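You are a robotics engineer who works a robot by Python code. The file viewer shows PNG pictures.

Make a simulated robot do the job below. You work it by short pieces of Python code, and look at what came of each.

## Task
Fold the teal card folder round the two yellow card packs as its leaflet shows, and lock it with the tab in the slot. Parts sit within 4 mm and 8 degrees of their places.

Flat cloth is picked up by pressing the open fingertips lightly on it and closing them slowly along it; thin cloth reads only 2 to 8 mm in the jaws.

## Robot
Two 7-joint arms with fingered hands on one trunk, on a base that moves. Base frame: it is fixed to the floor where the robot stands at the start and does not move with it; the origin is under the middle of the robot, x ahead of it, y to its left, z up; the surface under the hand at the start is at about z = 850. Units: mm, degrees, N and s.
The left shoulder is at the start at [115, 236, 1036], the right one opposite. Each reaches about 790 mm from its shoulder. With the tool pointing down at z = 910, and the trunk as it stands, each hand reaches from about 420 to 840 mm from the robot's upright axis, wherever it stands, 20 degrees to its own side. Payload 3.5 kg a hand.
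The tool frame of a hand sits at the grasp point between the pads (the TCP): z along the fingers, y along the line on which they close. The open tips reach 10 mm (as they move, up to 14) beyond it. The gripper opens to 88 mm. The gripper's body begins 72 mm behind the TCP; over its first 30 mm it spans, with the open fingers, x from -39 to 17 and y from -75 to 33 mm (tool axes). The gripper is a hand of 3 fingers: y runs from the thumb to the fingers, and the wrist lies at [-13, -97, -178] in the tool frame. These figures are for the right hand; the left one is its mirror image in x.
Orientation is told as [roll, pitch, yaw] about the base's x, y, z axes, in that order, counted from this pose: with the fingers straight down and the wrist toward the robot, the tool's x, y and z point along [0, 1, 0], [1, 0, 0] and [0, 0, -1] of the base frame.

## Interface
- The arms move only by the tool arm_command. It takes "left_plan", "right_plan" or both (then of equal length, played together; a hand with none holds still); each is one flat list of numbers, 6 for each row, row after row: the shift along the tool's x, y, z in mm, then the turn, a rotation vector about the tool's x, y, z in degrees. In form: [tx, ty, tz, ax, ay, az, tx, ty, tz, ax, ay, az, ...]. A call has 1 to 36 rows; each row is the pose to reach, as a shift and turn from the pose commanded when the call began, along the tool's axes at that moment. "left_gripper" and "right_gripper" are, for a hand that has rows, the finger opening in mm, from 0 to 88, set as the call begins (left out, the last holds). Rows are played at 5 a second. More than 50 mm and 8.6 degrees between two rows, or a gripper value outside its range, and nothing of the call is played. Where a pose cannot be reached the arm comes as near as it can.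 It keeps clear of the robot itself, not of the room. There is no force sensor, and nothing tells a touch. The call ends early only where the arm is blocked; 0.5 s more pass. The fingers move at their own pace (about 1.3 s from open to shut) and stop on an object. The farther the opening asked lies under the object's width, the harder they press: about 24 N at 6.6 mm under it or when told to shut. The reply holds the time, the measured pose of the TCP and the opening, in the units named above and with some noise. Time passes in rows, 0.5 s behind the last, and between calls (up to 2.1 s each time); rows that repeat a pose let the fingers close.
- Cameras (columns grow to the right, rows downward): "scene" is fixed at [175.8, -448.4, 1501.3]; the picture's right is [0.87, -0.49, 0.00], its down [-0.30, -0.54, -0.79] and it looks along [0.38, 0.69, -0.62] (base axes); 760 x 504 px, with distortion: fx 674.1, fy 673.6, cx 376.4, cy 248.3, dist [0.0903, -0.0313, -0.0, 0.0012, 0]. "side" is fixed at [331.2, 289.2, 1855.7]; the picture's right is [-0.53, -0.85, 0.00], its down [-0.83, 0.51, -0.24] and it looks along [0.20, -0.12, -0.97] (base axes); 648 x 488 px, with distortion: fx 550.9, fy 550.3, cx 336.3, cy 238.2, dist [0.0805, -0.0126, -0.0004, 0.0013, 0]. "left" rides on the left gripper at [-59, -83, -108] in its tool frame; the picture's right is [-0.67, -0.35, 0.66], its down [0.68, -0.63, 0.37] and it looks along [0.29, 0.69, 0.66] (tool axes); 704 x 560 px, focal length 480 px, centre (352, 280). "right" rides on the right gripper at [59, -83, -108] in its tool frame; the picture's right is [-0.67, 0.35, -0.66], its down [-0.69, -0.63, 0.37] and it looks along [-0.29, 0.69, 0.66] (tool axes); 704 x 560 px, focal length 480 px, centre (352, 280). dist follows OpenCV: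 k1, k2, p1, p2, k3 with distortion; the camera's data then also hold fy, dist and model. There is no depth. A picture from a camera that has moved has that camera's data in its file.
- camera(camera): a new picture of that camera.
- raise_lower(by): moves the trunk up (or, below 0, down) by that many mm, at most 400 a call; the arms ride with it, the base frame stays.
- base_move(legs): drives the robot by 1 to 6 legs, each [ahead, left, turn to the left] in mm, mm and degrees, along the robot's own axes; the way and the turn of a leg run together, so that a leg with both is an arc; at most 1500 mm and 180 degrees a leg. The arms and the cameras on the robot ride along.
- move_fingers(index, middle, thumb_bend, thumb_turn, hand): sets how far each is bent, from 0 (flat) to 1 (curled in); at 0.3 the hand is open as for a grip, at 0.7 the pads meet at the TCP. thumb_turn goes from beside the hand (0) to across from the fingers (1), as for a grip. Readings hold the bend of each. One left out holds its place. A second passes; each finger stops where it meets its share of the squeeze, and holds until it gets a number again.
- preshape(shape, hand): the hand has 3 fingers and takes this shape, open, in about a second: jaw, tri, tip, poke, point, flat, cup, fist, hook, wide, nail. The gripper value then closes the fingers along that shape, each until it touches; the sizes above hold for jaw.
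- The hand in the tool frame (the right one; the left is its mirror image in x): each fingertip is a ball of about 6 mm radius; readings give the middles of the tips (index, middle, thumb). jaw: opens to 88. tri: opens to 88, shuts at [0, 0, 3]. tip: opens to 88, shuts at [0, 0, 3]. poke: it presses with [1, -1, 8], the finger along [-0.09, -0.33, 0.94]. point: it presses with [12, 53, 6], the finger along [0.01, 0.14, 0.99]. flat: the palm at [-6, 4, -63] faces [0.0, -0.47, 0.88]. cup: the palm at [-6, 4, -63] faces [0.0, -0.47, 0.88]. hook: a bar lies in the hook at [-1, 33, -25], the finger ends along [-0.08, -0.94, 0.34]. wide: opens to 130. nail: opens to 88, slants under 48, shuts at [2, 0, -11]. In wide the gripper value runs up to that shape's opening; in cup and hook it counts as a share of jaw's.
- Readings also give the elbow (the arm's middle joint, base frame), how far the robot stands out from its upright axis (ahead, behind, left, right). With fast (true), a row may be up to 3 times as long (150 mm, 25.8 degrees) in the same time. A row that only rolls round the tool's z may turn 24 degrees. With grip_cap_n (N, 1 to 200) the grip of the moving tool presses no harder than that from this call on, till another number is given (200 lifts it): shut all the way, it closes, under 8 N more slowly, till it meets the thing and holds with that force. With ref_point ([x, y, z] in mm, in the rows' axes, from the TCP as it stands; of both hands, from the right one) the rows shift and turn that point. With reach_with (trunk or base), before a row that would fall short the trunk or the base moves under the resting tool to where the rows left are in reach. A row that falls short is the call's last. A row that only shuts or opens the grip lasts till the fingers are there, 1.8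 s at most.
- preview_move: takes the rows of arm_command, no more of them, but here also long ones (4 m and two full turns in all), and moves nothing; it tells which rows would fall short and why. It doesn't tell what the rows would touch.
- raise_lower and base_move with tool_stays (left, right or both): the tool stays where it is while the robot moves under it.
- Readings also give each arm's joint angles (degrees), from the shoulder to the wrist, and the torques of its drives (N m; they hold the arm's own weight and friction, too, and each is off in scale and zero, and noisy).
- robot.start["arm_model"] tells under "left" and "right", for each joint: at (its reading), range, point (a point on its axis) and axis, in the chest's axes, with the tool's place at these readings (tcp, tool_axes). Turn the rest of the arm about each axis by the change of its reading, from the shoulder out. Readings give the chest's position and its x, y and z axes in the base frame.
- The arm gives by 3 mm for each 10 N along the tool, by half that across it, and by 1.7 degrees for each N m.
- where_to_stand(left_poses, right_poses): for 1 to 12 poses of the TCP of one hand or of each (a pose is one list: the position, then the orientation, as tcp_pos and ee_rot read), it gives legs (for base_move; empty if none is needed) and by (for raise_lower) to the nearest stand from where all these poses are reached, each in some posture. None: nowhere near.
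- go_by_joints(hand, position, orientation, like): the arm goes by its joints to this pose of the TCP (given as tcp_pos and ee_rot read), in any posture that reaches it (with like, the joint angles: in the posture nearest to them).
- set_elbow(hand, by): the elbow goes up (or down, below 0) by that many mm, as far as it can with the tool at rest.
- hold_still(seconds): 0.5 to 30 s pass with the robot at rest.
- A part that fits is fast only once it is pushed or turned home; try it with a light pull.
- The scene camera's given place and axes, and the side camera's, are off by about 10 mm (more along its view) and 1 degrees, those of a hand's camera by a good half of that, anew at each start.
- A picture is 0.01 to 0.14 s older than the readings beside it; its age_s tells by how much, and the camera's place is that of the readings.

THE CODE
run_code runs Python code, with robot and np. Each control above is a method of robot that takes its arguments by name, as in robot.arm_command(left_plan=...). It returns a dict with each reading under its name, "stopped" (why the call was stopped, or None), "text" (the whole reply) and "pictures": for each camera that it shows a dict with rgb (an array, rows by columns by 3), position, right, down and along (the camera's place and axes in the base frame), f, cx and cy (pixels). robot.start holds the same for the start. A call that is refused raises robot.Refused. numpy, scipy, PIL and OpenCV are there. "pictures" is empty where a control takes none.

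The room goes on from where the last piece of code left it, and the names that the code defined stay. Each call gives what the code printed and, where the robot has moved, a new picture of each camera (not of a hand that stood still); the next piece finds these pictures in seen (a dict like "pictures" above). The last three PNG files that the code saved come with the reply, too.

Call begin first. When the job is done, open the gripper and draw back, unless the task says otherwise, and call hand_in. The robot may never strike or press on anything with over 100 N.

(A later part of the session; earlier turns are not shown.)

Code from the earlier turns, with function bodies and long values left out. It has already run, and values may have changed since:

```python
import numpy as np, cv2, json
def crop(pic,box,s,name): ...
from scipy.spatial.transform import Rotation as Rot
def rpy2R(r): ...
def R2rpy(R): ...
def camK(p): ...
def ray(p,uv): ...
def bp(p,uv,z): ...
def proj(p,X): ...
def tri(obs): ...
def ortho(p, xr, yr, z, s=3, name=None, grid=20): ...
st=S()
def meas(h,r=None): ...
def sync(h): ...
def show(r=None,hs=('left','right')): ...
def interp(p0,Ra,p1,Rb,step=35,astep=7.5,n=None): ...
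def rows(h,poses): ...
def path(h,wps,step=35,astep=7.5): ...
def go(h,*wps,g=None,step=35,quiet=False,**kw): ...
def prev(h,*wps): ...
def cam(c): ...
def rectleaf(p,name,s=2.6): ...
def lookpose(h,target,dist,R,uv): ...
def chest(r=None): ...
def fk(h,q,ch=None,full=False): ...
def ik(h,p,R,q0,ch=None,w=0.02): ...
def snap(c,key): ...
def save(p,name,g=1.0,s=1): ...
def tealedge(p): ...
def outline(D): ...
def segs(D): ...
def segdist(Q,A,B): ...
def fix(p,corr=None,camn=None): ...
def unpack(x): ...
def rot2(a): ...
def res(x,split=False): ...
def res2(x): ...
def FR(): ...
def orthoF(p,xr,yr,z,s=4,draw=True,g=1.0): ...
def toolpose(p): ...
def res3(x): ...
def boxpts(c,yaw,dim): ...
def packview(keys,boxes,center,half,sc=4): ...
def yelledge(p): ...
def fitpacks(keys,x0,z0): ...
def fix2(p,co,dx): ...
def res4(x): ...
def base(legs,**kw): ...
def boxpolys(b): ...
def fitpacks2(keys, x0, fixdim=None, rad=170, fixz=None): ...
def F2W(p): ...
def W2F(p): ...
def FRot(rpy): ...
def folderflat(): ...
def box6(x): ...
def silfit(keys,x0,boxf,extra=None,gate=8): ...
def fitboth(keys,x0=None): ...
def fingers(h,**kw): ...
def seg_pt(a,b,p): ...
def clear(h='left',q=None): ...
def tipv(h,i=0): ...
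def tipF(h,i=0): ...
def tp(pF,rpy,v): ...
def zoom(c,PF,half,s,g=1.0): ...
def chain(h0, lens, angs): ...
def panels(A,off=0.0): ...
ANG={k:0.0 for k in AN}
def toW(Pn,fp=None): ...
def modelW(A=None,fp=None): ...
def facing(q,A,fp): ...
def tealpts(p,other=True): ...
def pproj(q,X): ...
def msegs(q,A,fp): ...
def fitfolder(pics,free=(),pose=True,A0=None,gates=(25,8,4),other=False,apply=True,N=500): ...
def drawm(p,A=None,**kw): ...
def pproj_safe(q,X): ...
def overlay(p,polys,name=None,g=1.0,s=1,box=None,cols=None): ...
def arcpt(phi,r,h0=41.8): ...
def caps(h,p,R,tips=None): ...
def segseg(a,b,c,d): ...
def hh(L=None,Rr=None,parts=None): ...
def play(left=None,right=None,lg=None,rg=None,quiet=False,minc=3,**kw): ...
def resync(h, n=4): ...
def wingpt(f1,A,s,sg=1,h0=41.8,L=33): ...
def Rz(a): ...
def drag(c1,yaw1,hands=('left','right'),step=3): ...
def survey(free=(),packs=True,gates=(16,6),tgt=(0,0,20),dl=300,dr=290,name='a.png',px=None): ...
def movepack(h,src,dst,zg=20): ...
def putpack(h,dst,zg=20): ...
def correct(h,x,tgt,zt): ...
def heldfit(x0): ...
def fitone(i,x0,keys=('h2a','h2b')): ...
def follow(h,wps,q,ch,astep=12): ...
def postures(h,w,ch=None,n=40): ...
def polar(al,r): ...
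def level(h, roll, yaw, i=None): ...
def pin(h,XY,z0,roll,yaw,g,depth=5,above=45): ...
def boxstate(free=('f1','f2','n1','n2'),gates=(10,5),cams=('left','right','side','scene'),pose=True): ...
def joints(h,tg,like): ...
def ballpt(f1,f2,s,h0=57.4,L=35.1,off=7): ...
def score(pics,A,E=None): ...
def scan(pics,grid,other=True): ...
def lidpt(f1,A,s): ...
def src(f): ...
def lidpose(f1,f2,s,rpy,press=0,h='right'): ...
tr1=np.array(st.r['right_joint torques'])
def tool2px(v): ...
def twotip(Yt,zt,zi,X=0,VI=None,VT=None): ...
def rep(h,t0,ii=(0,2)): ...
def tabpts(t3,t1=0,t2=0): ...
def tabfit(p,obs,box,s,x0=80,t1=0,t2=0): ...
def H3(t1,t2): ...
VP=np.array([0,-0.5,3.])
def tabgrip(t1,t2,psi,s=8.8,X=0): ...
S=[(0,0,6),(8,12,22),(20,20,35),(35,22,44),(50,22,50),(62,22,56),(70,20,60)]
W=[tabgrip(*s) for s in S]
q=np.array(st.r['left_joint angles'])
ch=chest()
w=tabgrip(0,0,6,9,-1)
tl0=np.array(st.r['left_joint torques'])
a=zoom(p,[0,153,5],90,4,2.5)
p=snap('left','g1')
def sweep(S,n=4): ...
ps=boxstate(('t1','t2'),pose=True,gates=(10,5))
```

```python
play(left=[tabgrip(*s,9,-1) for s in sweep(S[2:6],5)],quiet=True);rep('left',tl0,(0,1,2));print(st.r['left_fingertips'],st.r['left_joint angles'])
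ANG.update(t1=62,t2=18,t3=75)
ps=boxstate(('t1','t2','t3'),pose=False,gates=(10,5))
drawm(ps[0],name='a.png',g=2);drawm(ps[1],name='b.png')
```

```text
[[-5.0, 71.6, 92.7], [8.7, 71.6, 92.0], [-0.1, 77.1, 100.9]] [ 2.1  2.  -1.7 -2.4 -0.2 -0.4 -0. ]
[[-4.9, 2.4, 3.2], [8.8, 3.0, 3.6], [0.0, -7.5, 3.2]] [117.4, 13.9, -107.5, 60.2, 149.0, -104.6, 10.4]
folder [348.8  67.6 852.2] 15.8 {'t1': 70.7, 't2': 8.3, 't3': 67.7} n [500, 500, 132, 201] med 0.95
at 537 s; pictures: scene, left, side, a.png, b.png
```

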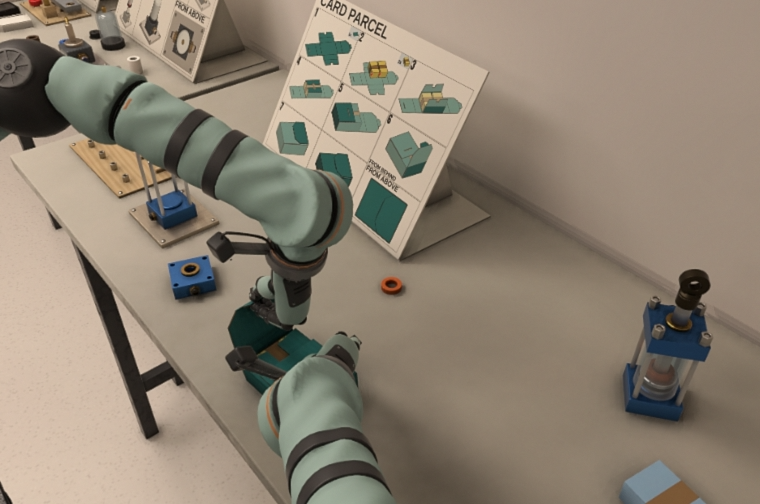

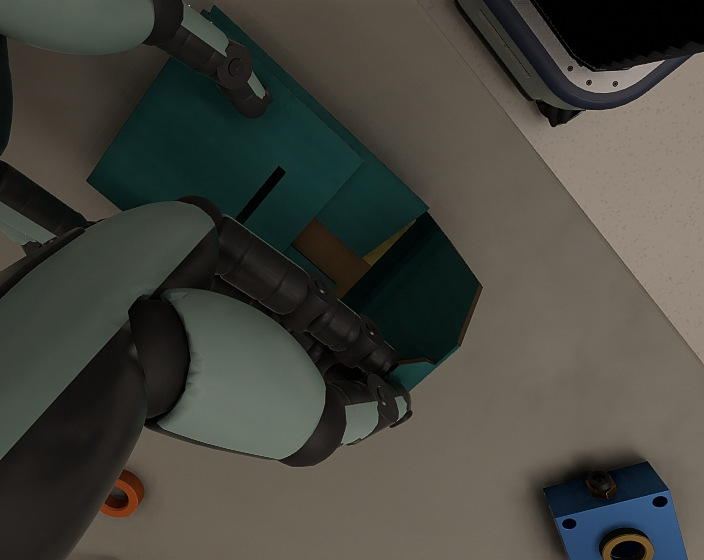

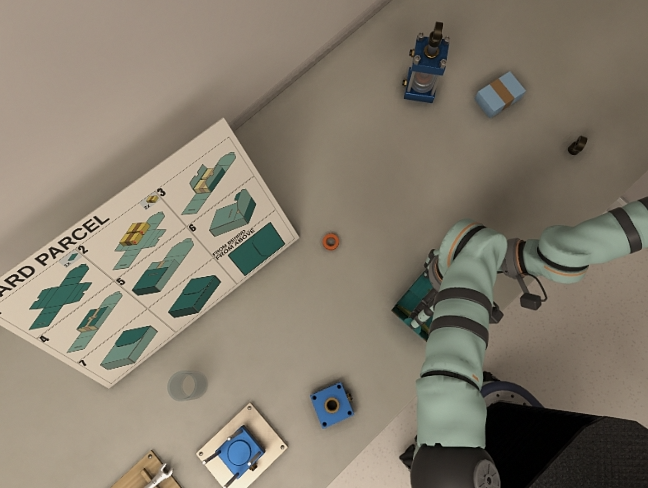

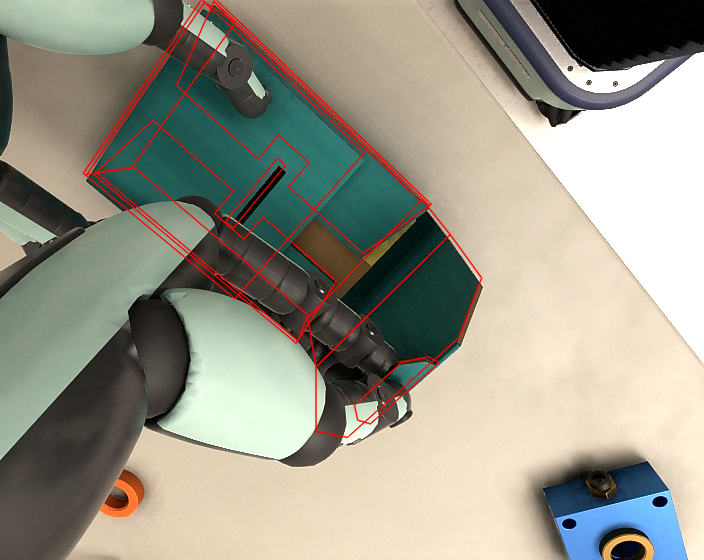

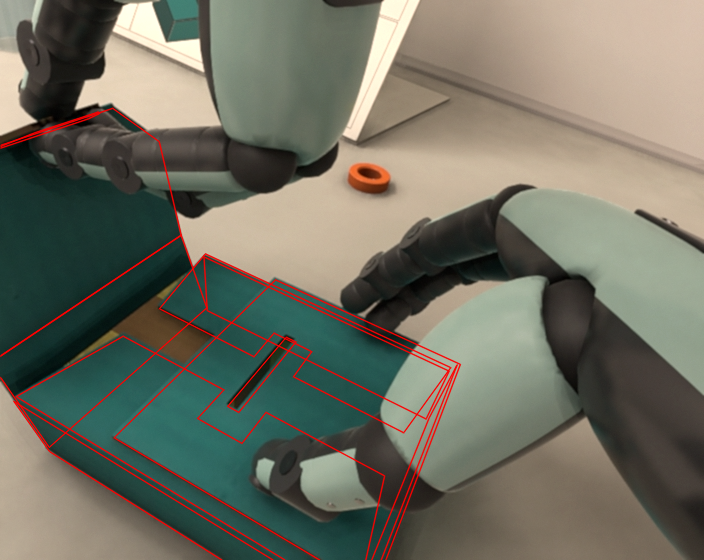

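```python
S2=[(62,22,56),(70,21,64),(77,20,71),(82,20,76)]
W=[tabgrip(*s,9,-1) for s in S2[1:]]
q=np.array(st.r['left_joint angles']);ch=chest()
for o,w in zip(follow('left',W,q,ch),W): print(o,W2F(w[0]).round(1),hh(w,None),W2F(w[0]+w[1]@np.array([0,32,-62])).round(),W2F(w[0]+w[1]@np.array([5,15,-76])).round())
prev('left',*W);
c=caps('right',*st.cmd['right']);print({k:(W2F(v[0]).round().tolist(),W2F(v[1]).round().tolist()) for k,v in c.items()})
```

```text
([116, 4, -110, 46, 155, -116, 12], np.float64(0.1)) [-1.  58.5 97.3] (6, 'palm', 'palm') [ -1. -11.  96.] [  4. -16. 117.]
([112, -8, -113, 26, 160, -131, 13], np.float64(0.2)) [-1.  47.5 96.8] (-7, 'palm', 'palm') [ -1. -22.  87.] [  4. -29. 107.]
([108, -16, -112, 11, 159, -140, 12], np.float64(8.2)) [-1.  39.  95.6] (-18, 'palm', 'palm') [ -1. -29.  80.] [  4. -38.  99.]
left hand would fall short: row 3 (row 3: the arm would meet the robot's body; short by 10.0 mm and 6.0 degrees; no clear posture reaches the last pose from here; it does with the base 0.0 mm ahead and -100.0 to the left; it does with the tool turned by [-19.0, -11.0, -21.0] degrees about the base axes; with reach_with the robot looks for a place from which the rows are in reach)
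left fingertips at the last pose, as now bent (base frame): [[332.0, 106.0, 944.0], [346.0, 109.0, 944.0], [337.0, 109.0, 954.0]]
{'cam': ([-97.0, -48.0, 166.0], [-87.0, -91.0, 164.0]), 'wrist': ([-63.0, -119.0, 142.0], [-94.0, -145.0, 173.0]), 'palm': ([-42.0, -97.0, 121.0], [17.0, -69.0, 103.0]), 'idx': ([32.0, -49.0, 100.0], [35.0, -13.0, 45.0]), 'mid': ([35.0, -64.0, 90.0], [37.0, -24.0, 37.0]), 'th': ([-24.0, -63.0, 99.0], [-30.0, -21.0, 40.0])}
at 537 s; pictures: scene, side
```

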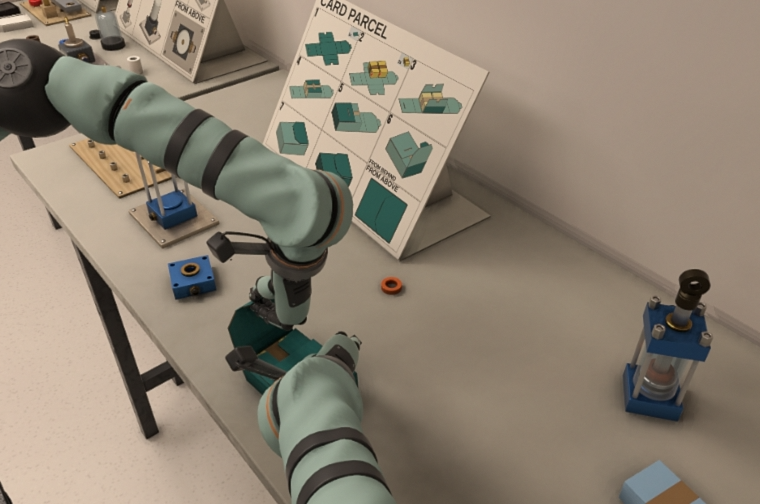

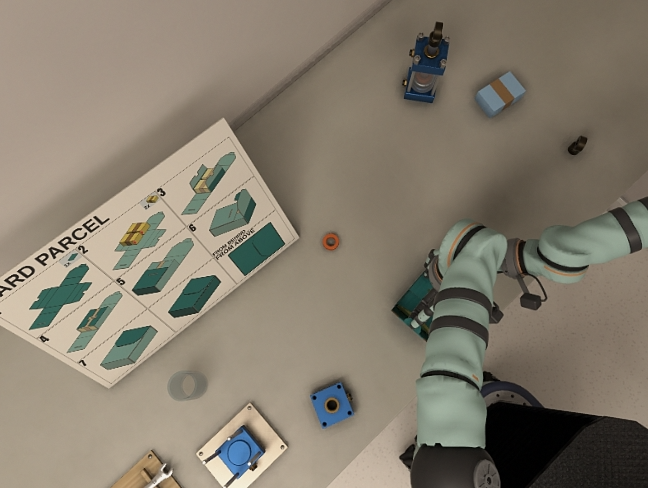

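```python
play(left=[tabgrip(*s,9,-1) for s in sweep(S2[:2],5)]+[tabgrip(*S2[1],9,-1)]*3,quiet=True);rep('left',tl0,(0,1,2));print(st.r['left_joint angles'])
ANG.update(t1=78,t2=8,t3=70)
ps=boxstate(('t1','t2'),pose=False,gates=(10,5),cams=('left','right'));drawm(ps[1],name='b.png')
S3=[(70,21,64),(56,16,57),(42,12,52)]
play(left=[tabgrip(*s,9,-1) for s in sweep(S3,5)],quiet=True)
play(left=[st.cmd['left']]*6,lg=24,quiet=True)
ANG.update(t1=47,t2=0,t3=97)
ps=boxstate(('t1','t2'),pose=False,gates=(12,5));drawm(ps[0],name='a.png',g=2);drawm(ps[1],name='c.png')
```

```text
[[-5.2, 60.1, 92.0], [7.8, 59.8, 92.0], [-0.9, 64.5, 101.8]] [ 1.3  1.5 -2.  -1.9 -0.2 -0.4 -0. ]
[113.3, 5.6, -102.6, 47.5, 149.7, -121.2, 17.2]
folder [348.8  67.6 852.2] 15.8 {'t1': 79.3, 't2': 3.8} n [500, 500] med 0.74
folder [348.8  67.6 852.2] 15.8 {'t1': 45.9, 't2': 4.2} n [500, 500, 128, 277] med 0.74
at 544 s; pictures: scene, left, side, b.png, a.png, c.png
```

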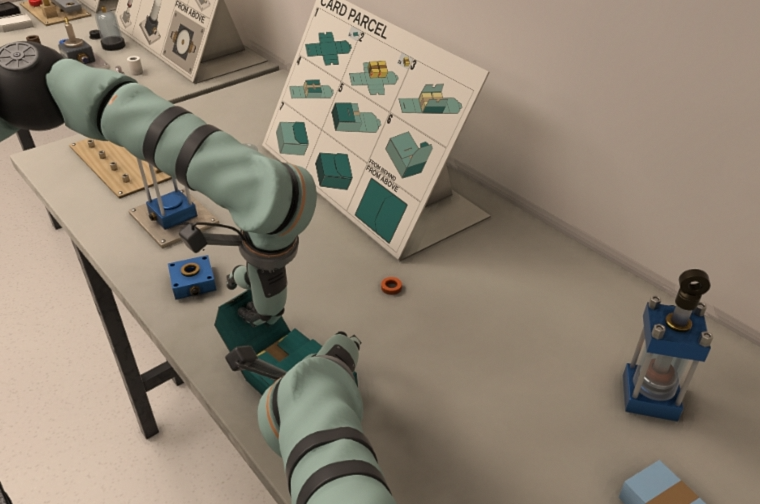

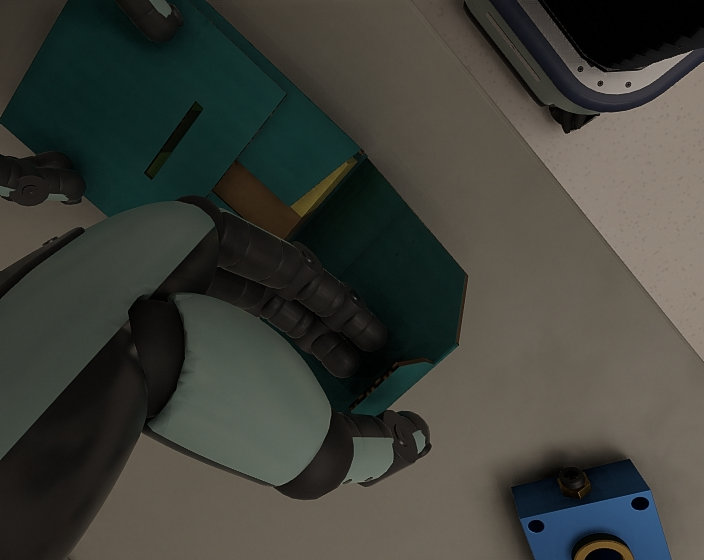

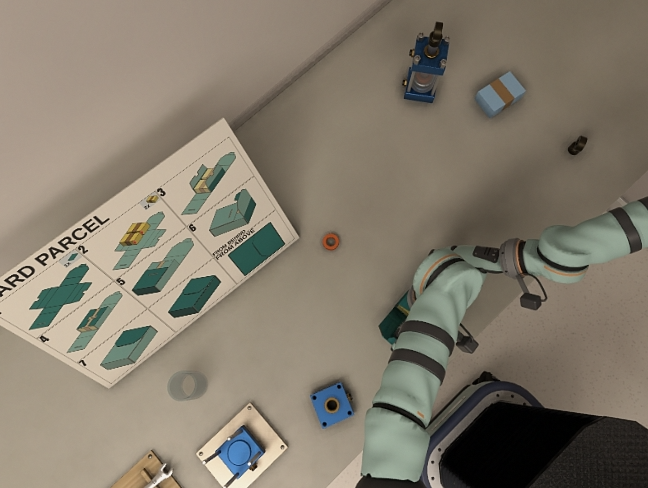

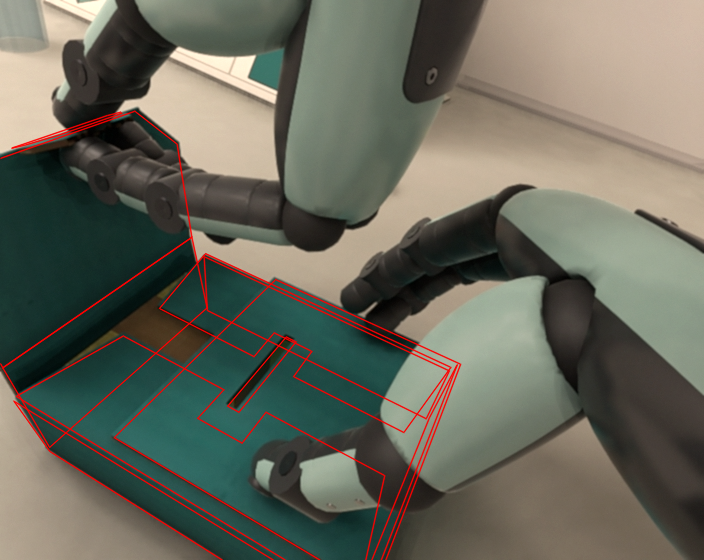

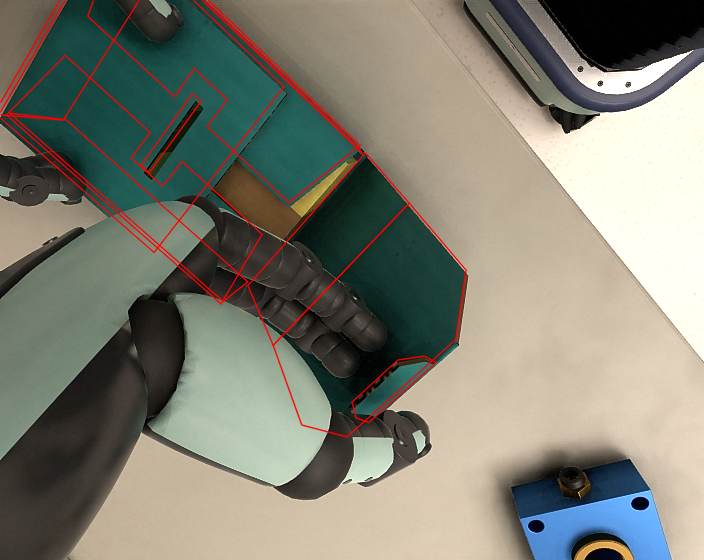

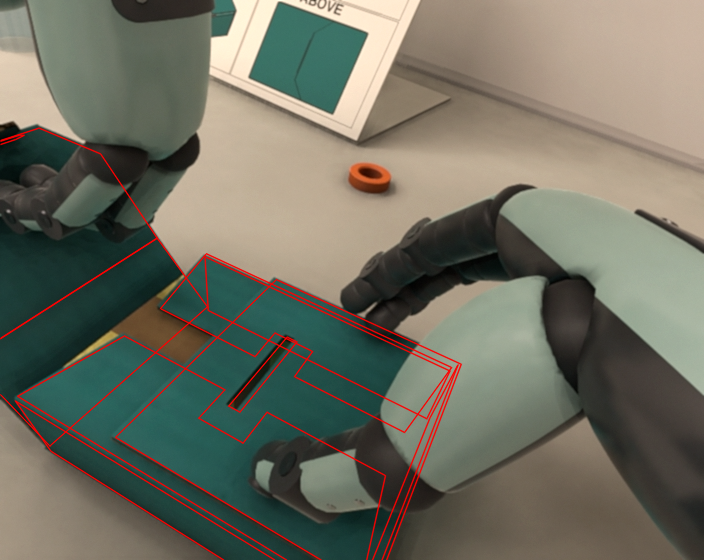

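```python
p,R=st.cmd['left']
go('left',(p-R[:,2]*20,R,5),quiet=True)
ps=boxstate(('t1','t2'),pose=False,gates=(10,5),cams=('left','right'));pa=ps[0]
go('left',(F2W([0,105,125]),FRot([0,30,-90]),12),quiet=True)
ps=boxstate(('t1','t2','t3'),pose=True,gates=(10,5));drawm(ps[0],name='a.png',g=2);drawm(ps[1],name='c.png')
u=proj(fix(pa),F2W([0,*H3(ANG['t1'],ANG['t2'])])).round().astype(int)
box=np.array([max(0,min(u[0]-100,504)),max(0,min(u[1]-100,360))]);print(box)
save(pa['rgb'][box[1]:box[1]+200,box[0]:box[0]+200],'b.png',2.6,4)
```

```text
folder [348.8  67.6 852.2] 15.8 {'t1': 45.9, 't2': 4.9} n [500, 500] med 0.66
folder [348.8  68.6 852.2] 15.9 {'t1': 47.0, 't2': 4.0, 't3': 94.7} n [500, 500, 49, 374] med 0.44
[333 303]
at 547 s; pictures: scene, left, side, a.png, c.png, b.png
```

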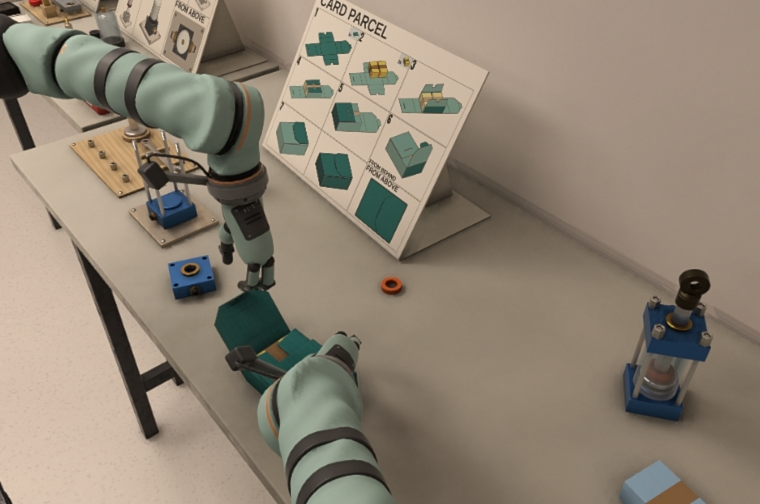

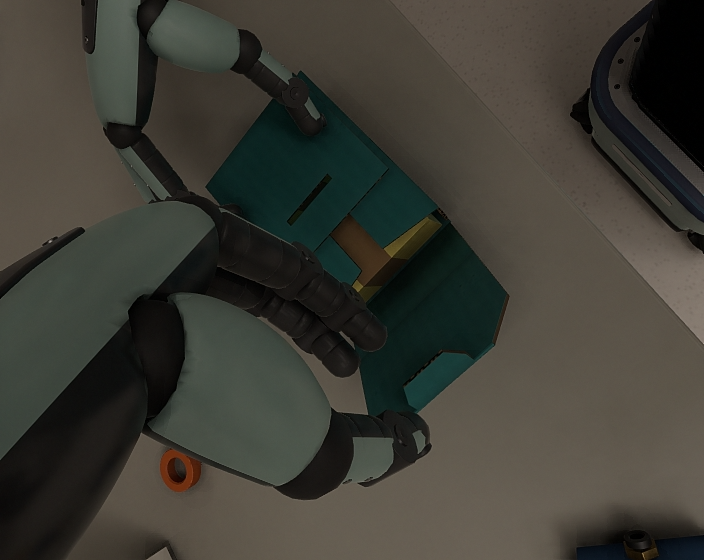

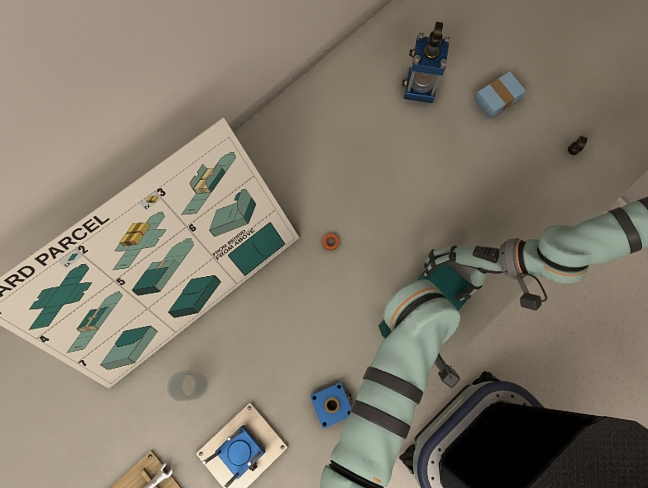

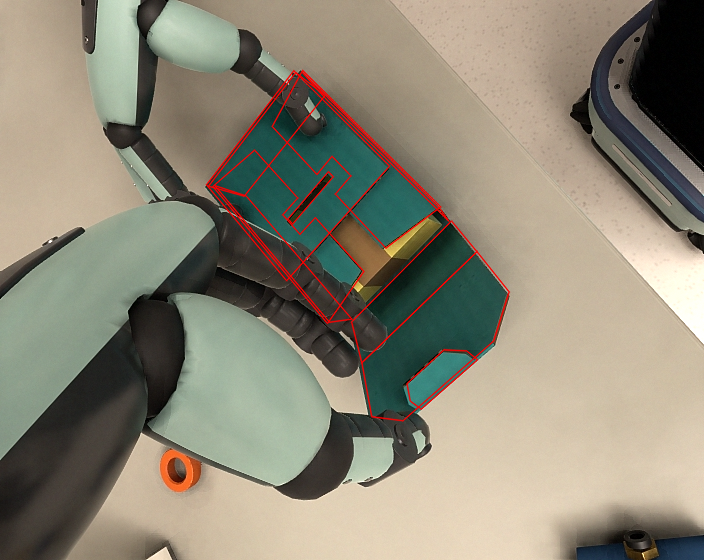

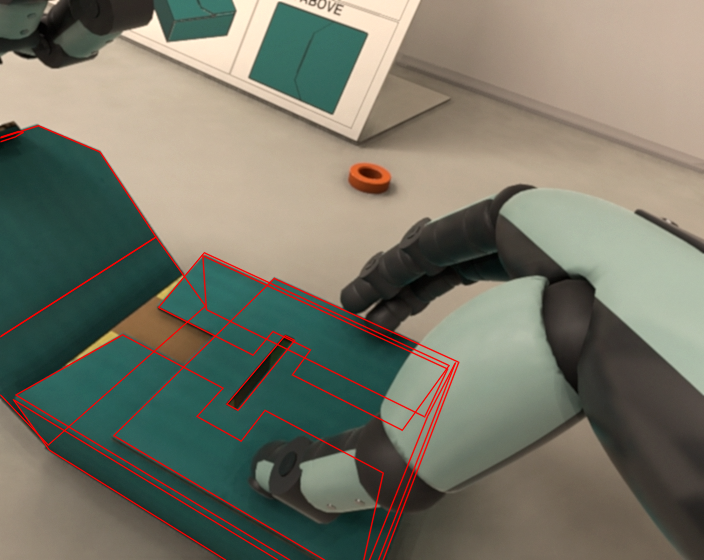

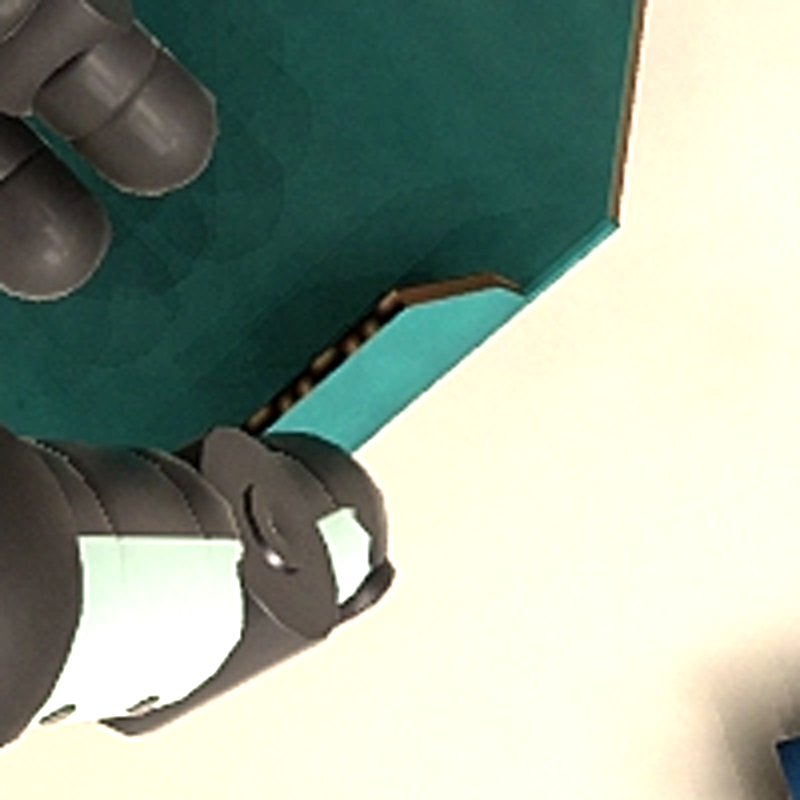

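```python
tabfit(pa,dict(sn=(611,219),on=(409,304),inn=(394,288)),box,4,92,ANG['t1'],ANG['t2'])
play(left=[st.cmd['left']]*7,lg=58,quiet=True);print(st.r['left_fingertips'])
def tlid(f1,f2,s,rpy,press=0,h='left',X=0):
    R=FRot(rpy) if np.ndim(rpy)==1 else rpy
    A=np.radians(f1+f2)
    n=np.array([0,np.sin(A),-np.cos(A)]);d=np.array([0,np.cos(A),np.sin(A)])
    T=[FR().T@R@np.array(t) for t in st.r[h+'_fingertips']]
    u,z=ballpt(f1,f2,s,L=38.4,off=7-press);b=np.array([X,u,z])
    k=int(np.argmin([T[0]@n,T[1]@n]))
    dn=min(t@n for t in T); ds=np.mean([T[k]@d,T[2]@d]);dx=np.mean([T[k][0],T[2][0]])
    return (F2W(b-dn*n-ds*d-np.array([dx,0,0])),R)
q=np.array(st.r['left_joint angles']);ch=chest()
for ro in (-30,-40):
  for ya in (0,-8):
    W=[(F2W([0,130,130]),FRot([0,10,-70])),(F2W([0,150,120]),FRot([-15,0,-35])),(F2W([0,150,90]),FRot([ro,0,ya])),tlid(47,4,36,[ro,0,ya],-8),tlid(70,8,36,[ro,0,ya]),tlid(88,30,36,[ro,0,ya]),tlid(88,60,36,[-25,0,ya]),tlid(90,90,36,[-20,0,ya])]
    print(ro,ya)
    for o,w in zip(follow('left',W,q,ch),W): print('  ',o,W2F(w[0]).round(),clear('left',np.array(o[0],float)),hh(w,None))
```

```text
[91.1 -0.2 -0.5  1.8] [-0.4  0.2 -0.2  0.2  0.7 -0.5 -0.  -0.1  0.5]
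[[-4.9, 34.8, 4.2], [8.2, 35.3, 4.1], [0.3, -36.5, 2.6]]
-30 0
   ([94, 57, -73, 103, 116, -72, 22], np.float64(0.0)) [  0. 130. 130.] 166 (119, 'idx', 'idx')
   ([86, 69, -72, 116, 92, -55, 63], np.float64(0.0)) [  0. 150. 120.] 151 (140, 'idx', 'idx')
   ([73, 67, -68, 126, 62, -66, 123], np.float64(0.0)) [  0. 150.  90.] 145 (146, 'idx', 'idx')
   ([69, 59, -70, 122, 53, -67, 126], np.float64(0.0)) [  1. 123.  46.] 127 (114, 'idx', 'idx')
   ([74, 55, -70, 121, 58, -73, 129], np.float64(0.0)) [ 1. 91. 70.] 122 (84, 'idx', 'idx')
   ([77, 48, -70, 117, 59, -77, 132], np.float64(0.0)) [ 1. 54. 75.] 114 (50, 'idx', 'idx')
   ([81, 42, -73, 113, 62, -83, 133], np.float64(0.0)) [ 1. 36. 65.] 118 (30, 'idx', 'idx')
   ([83, 37, -75, 108, 65, -88, 134], np.float64(0.0)) [ 1. 19. 51.] 120 (7, 'cam', 'cam')
-30 -8
   ([94, 57, -73, 103, 116, -72, 22], np.float64(0.0)) [  0. 130. 130.] 166 (119, 'idx', 'idx')
   ([86, 69, -72, 116, 92, -55, 63], np.float64(0.0)) [  0. 150. 120.] 151 (140, 'idx', 'idx')
   ([73, 69, -67, 124, 65, -57, 108], np.float64(0.0)) [  0. 150.  90.] 136 (142, 'idx', 'idx')
   ([68, 61, -69, 120, 56, -57, 111], np.float64(0.0)) [  1. 126.  43.] 120 (112, 'idx', 'idx')
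   ([73, 57, -69, 119, 60, -63, 115], np.float64(0.0)) [ 1. 96. 69.] 123 (84, 'idx', 'idx')
   ([77, 50, -69, 116, 61, -68, 118], np.float64(0.0)) [ 1. 57. 77.] 114 (50, 'idx', 'idx')
   ([80, 45, -72, 112, 63, -74, 120], np.float64(0.0)) [ 1. 37. 68.] 112 (28, 'idx', 'idx')
   ([82, 39, -75, 108, 64, -79, 122], np.float64(0.0)) [ 0. 18. 51.] 116 (5, 'idx', 'idx')
-40 0
   ([94, 57, -73, 103, 116, -72, 22], np.float64(0.0)) [  0. 130. 130.] 166 (119, 'idx', 'idx')
   ([86, 69, -72, 116, 92, -55, 63], np.float64(0.0)) [  0. 150. 120.] 151 (140, 'idx', 'idx')
   ([63, 69, -61, 126, 54, -55, 121], np.float64(0.0)) [  0. 150.  90.] 127 (146, 'idx', 'idx')
   ([59, 60, -62, 122, 46, -57, 124], np.float64(0.0)) [  1. 124.  45.] 125 (114, 'idx', 'idx')
   ([64, 56, -62, 122, 50, -63, 127], np.float64(0.0)) [ 1. 91. 69.] 127 (84, 'idx', 'idx')
   ([67, 49, -63, 118, 50, -69, 130], np.float64(0.0)) [ 1. 53. 74.] 111 (50, 'idx', 'idx')
   ([77, 41, -69, 113, 62, -86, 131], np.float64(0.0)) [ 1. 36. 65.] 113 (30, 'idx', 'idx')
   ([80, 36, -72, 108, 64, -90, 132], np.float64(0.0)) [ 1. 19. 51.] 116 (7, 'cam', 'cam')
-40 -8
   ([94, 57, -73, 103, 116, -72, 22], np.float64(0.0)) [  0. 130. 130.] 166 (119, 'idx', 'idx')
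   ([86, 69, -72, 116, 92, -55, 63], np.float64(0.0)) [  0. 150. 120.] 151 (140, 'idx', 'idx')
   ([65, 71, -62, 123, 62, -45, 105], np.float64(0.0)) [  0. 150.  90.] 115 (142, 'idx', 'idx')
   ([60, 62, -63, 118, 52, -45, 108], np.float64(0.0)) [  1. 127.  43.] 109 (112, 'idx', 'idx')
   ([65, 59, -63, 119, 55, -52, 112], np.float64(0.0)) [ 1. 96. 68.] 118 (84, 'idx', 'idx')
   ([68, 52, -63, 116, 55, -58, 116], np.float64(0.0)) [ 1. 57. 76.] 110 (50, 'idx', 'idx')
   ([78, 44, -70, 112, 63, -76, 119], np.float64(0.0)) [ 1. 37. 68.] 110 (28, 'idx', 'idx')
   ([80, 38, -72, 108, 64, -81, 121], np.float64(0.0)) [ 0. 18. 51.] 114 (5, 'idx', 'idx')
at 550 s; pictures: scene, left, side
```

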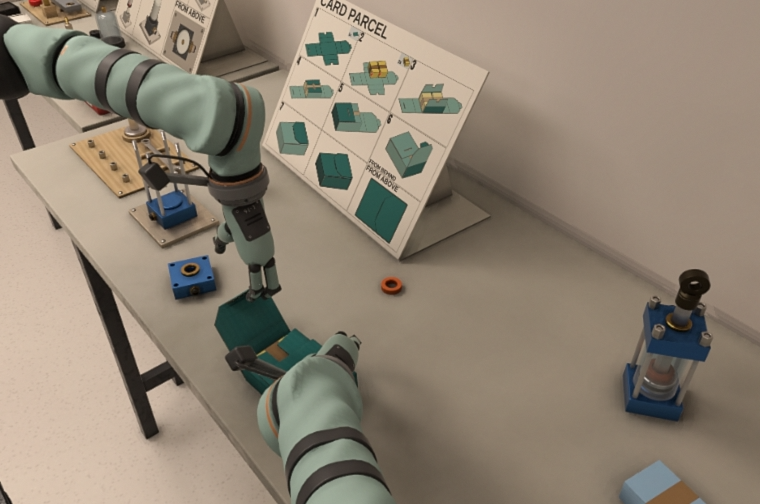

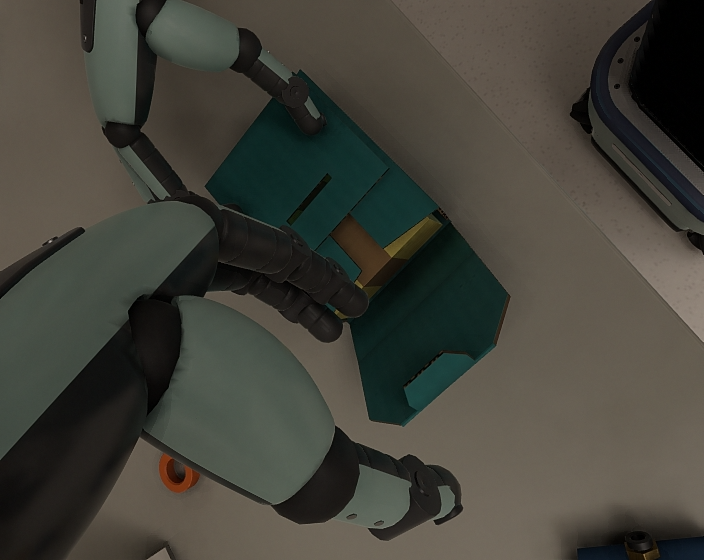

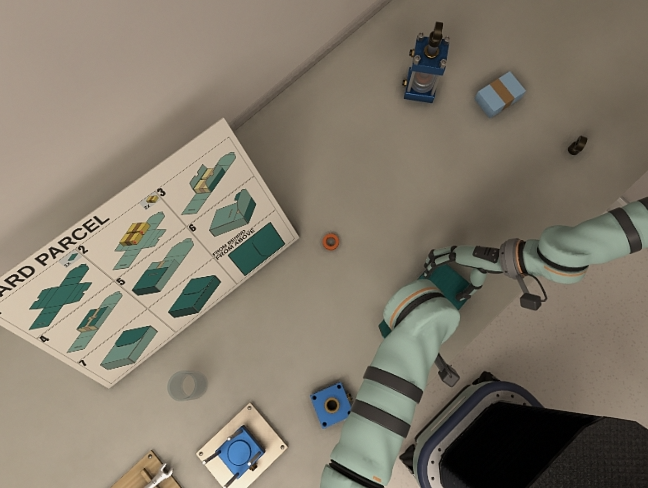

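```python
W=[(F2W([0,130,130]),FRot([0,10,-70])),(F2W([0,150,120]),FRot([-15,0,-35])),(F2W([0,155,90]),FRot([-35,0,0])),(F2W([0,150,55]),FRot([-40,0,0])),tlid(47,4,32,[-40,0,0],-9)]
prev('left',*W)
go('left',W[0],W[1],quiet=True);print(st.r['left_joint angles'],clear('left',np.array(st.r['left_joint angles'])))
go('left',W[2],quiet=True);print(st.r['left_joint angles'],clear('left',np.array(st.r['left_joint angles'])))
go('left',W[3]+(15,),W[4]+(8,),quiet=True);print(st.r['left_joint angles'],clear('left',np.array(st.r['left_joint angles'])))
play(left=[st.cmd['left']]*2,quiet=True);tl0=np.array(st.r['left_joint torques']);rep('left',tl0,(0,1,2))
ANG['t3']=92
ps=boxstate(('t1','t2'),pose=True,gates=(10,5));drawm(ps[0],name='a.png',g=2)
```

```text
every row is in reach
left fingertips at the last pose, as now bent (base frame): [[352.0, 190.0, 894.0], [349.0, 200.0, 885.0], [282.0, 174.0, 891.0]]
[86.8, 69.0, -73.3, 117.1, 91.4, -54.9, 64.4] 153
[71.7, 70.3, -68.1, 127.9, 56.4, -59.3, 125.0] 139
[62.7, 61.3, -67.0, 122.6, 42.9, -55.9, 128.3] 126
[[36.7, 115.4, 40.2], [37.2, 125.5, 31.8], [-34.6, 120.1, 38.0]] [0. 0. 0. 0. 0. 0. 0.]
folder [349.5  69.1 852.2] 15.9 {'t1': 47.4, 't2': 2.6} n [500, 500, 429, 383] med 0.51
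at 556 s; pictures: scene, left, side, a.png
```

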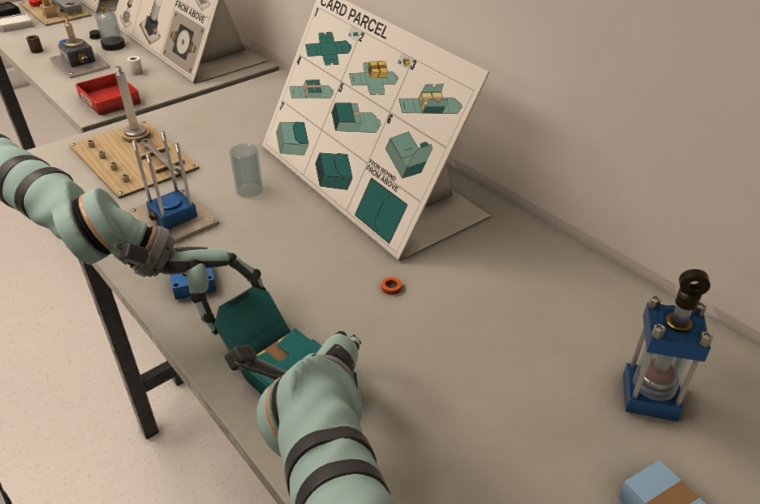

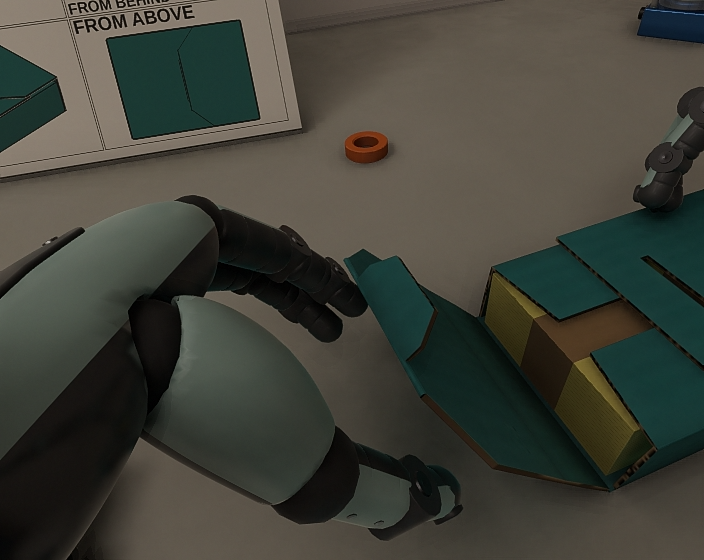

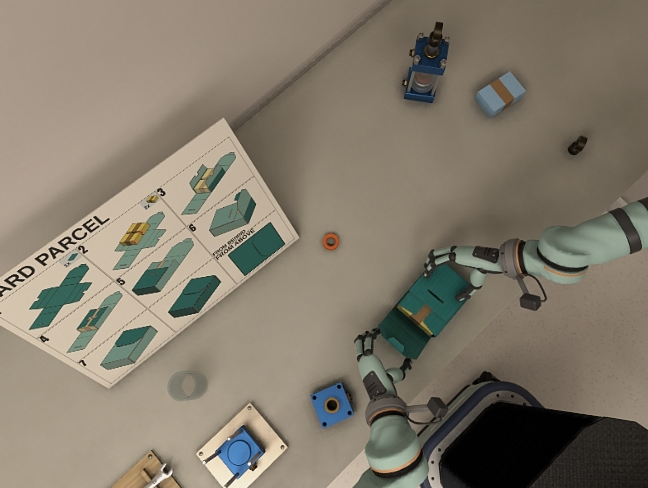

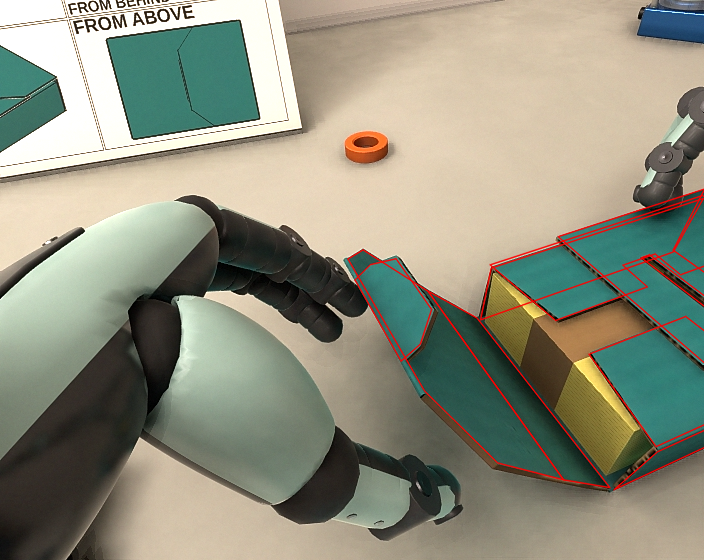

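```python
W=[tlid(47,3,34,[-40,0,4],0),tlid(62,6,34,[-40,0,4]),tlid(78,10,33,[-38,0,4]),tlid(90,18,32,[-35,0,4]),tlid(92,35,31,[-30,0,3])]
go('left',*[w+(4,) for w in W],quiet=True);rep('left',tl0,(0,1,2));rep('right',tr1,(0,1,2))
ANG.update(t1=90,t2=36)
ps=boxstate(('t1','t2'),pose=True,gates=(10,5));drawm(ps[0],name='a.png',g=2);drawm(ps[1],name='b.png')
```

```text
[[35.2, 43.2, 67.2], [35.7, 54.4, 60.6], [-35.6, 44.2, 66.0]] [ 1.5 -2.6  0.4 -0.4 -0.2  0.1  0.1]
[[34.2, -13.7, 47.2], [37.2, -25.8, 40.5], [-31.6, -22.4, 42.3]] [-0.9  1.3 -3.6 -0.8  0.3  0.3 -0.2]
folder [349.2  69.1 852.2] 15.9 {'t1': 91.4, 't2': 36.2} n [500, 500, 71, 157] med 0.4
at 561 s; pictures: scene, left, side, a.png, b.png
```

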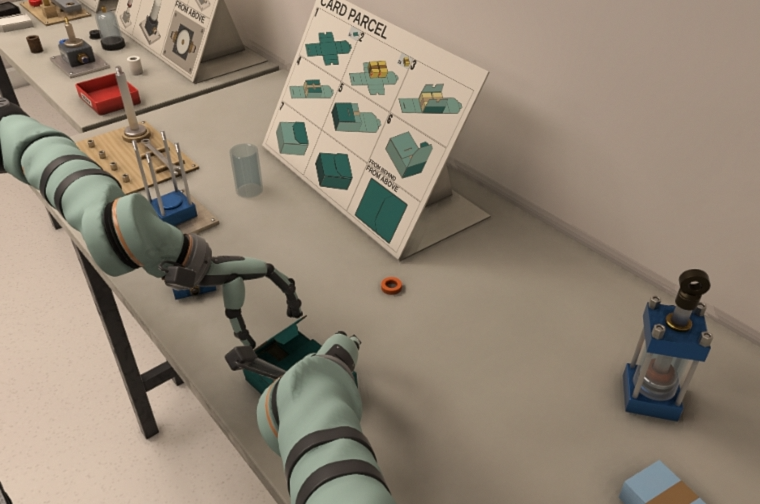

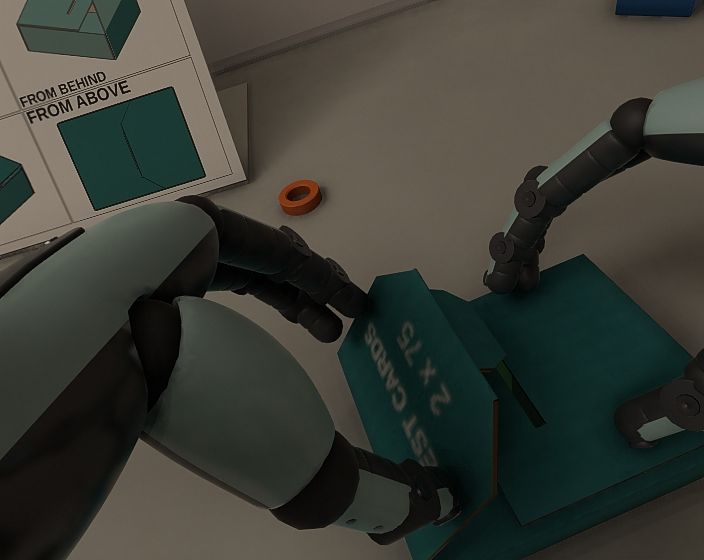

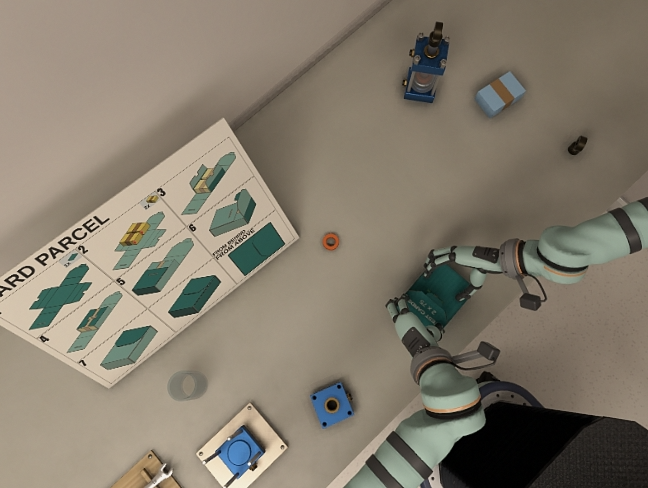

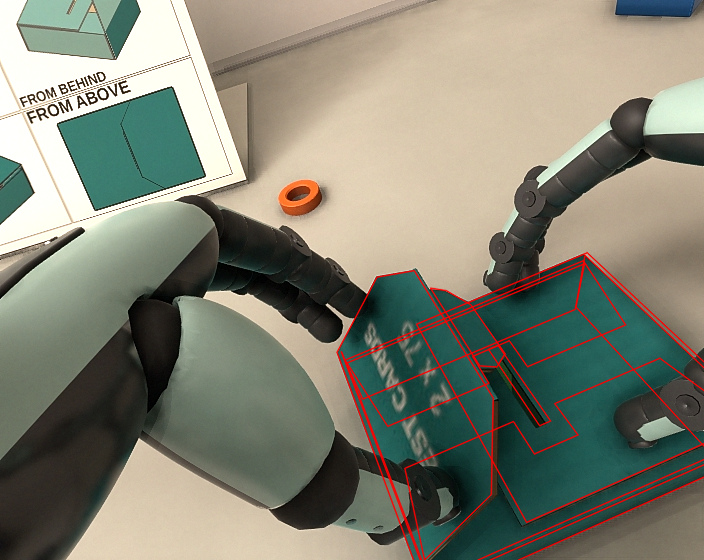

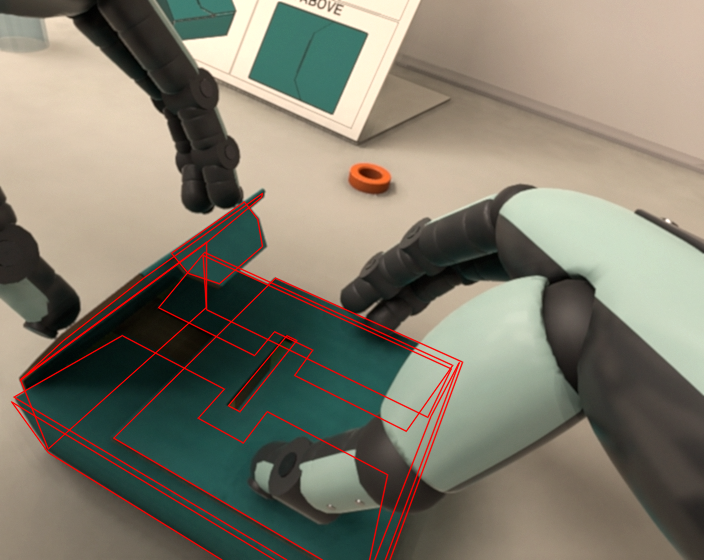

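```python
def tlid2(f1,f2,s,roll,press=0,X=0,T0=None):
    A=np.radians(f1+f2);n=np.array([0,np.sin(A),-np.cos(A)]);d=np.array([0,np.cos(A),np.sin(A)])
    T0=T0 or TL0;best=None
    for a in np.arange(-10,10,0.1):
        R=Rot.from_rotvec(np.radians(a)*d).as_matrix()@rpy2R([roll,0,0]);T=[R@np.array(t) for t in T0]
        e=abs(min(T[0]@n,T[1]@n)-T[2]@n)
        if best is None or e<best[0]: best=(e,R,T)
    _,R,T=best;u,z=ballpt(f1,f2,s,L=38.4,off=7-press)
    return (F2W(np.array([X-35.5,u,z])-T[2]),FR()@R)
TL0=[[-4.9,34.8,4.2],[8.2,35.3,4.1],[0.3,-36.5,2.6]]
W=[tlid2(91.5,36,31,-30),tlid2(91,52,29.5,-26),tlid2(90,68,28.5,-23),tlid2(89,78,28,-23),tlid2(90,90,27,-23)]
for w in W: print(W2F(w[0]).round(1),hh(w,None),[W2F(w[0]+w[1]@np.array(t)).round(0).tolist() for t in TL0])
print(W2F(st.cmd['left'][0]))
go('left',*[w+(3,) for w in W[1:3]],quiet=True);rep('left',tl0,(0,1,2))
ANG.update(t1=90,t2=68)
ps=boxstate(('t1','t2','t3','s1','s2'),pose=True,gates=(8,4));drawm(ps[0],name='a.png',g=2);drawm(ps[1],name='b.png')
save(np.hstack([zoom(ps[1],[0,0,42],90,4,1.6),zoom(ps[0],[0,0,42],90,4,2.5)]),'c.png')
```

```text
[ 0.8 45.5 69.7] (43, 'idx', 'idx') [[36.0, 41.0, 70.0], [36.0, 52.0, 63.0], [-36.0, 43.0, 66.0]]
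[ 0.9 39.1 64.3] (34, 'idx', 'idx') [[36.0, 34.0, 64.0], [36.0, 45.0, 58.0], [-36.0, 37.0, 61.0]]
[ 0.9 34.6 57.8] (27, 'idx', 'idx') [[36.0, 29.0, 57.0], [36.0, 41.0, 52.0], [-35.0, 34.0, 55.0]]
[ 0.9 33.4 54.4] (26, 'idx', 'idx') [[36.0, 28.0, 54.0], [36.0, 40.0, 49.0], [-36.0, 32.0, 51.0]]
[ 0.8 31.1 49.2] (22, 'idx', 'idx') [[36.0, 25.0, 49.0], [36.0, 37.0, 44.0], [-35.0, 30.0, 44.0]]
[ 1.  46.8 68.3]
[[34.7, 28.6, 56.4], [35.8, 40.6, 51.2], [-34.5, 30.7, 53.5]] [ 2.  -2.5 -0.4 -0.6  0.1 -0.3 -0. ]
folder [349.3  67.5 852.2] 15.1 {'t1': 89.0, 't2': 71.6, 't3': 92.0, 's1': 91.2, 's2': 89.8} n [500, 500, 54, 156] med 0.35
at 563 s; pictures: scene, left, side, a.png, b.png, c.png
```

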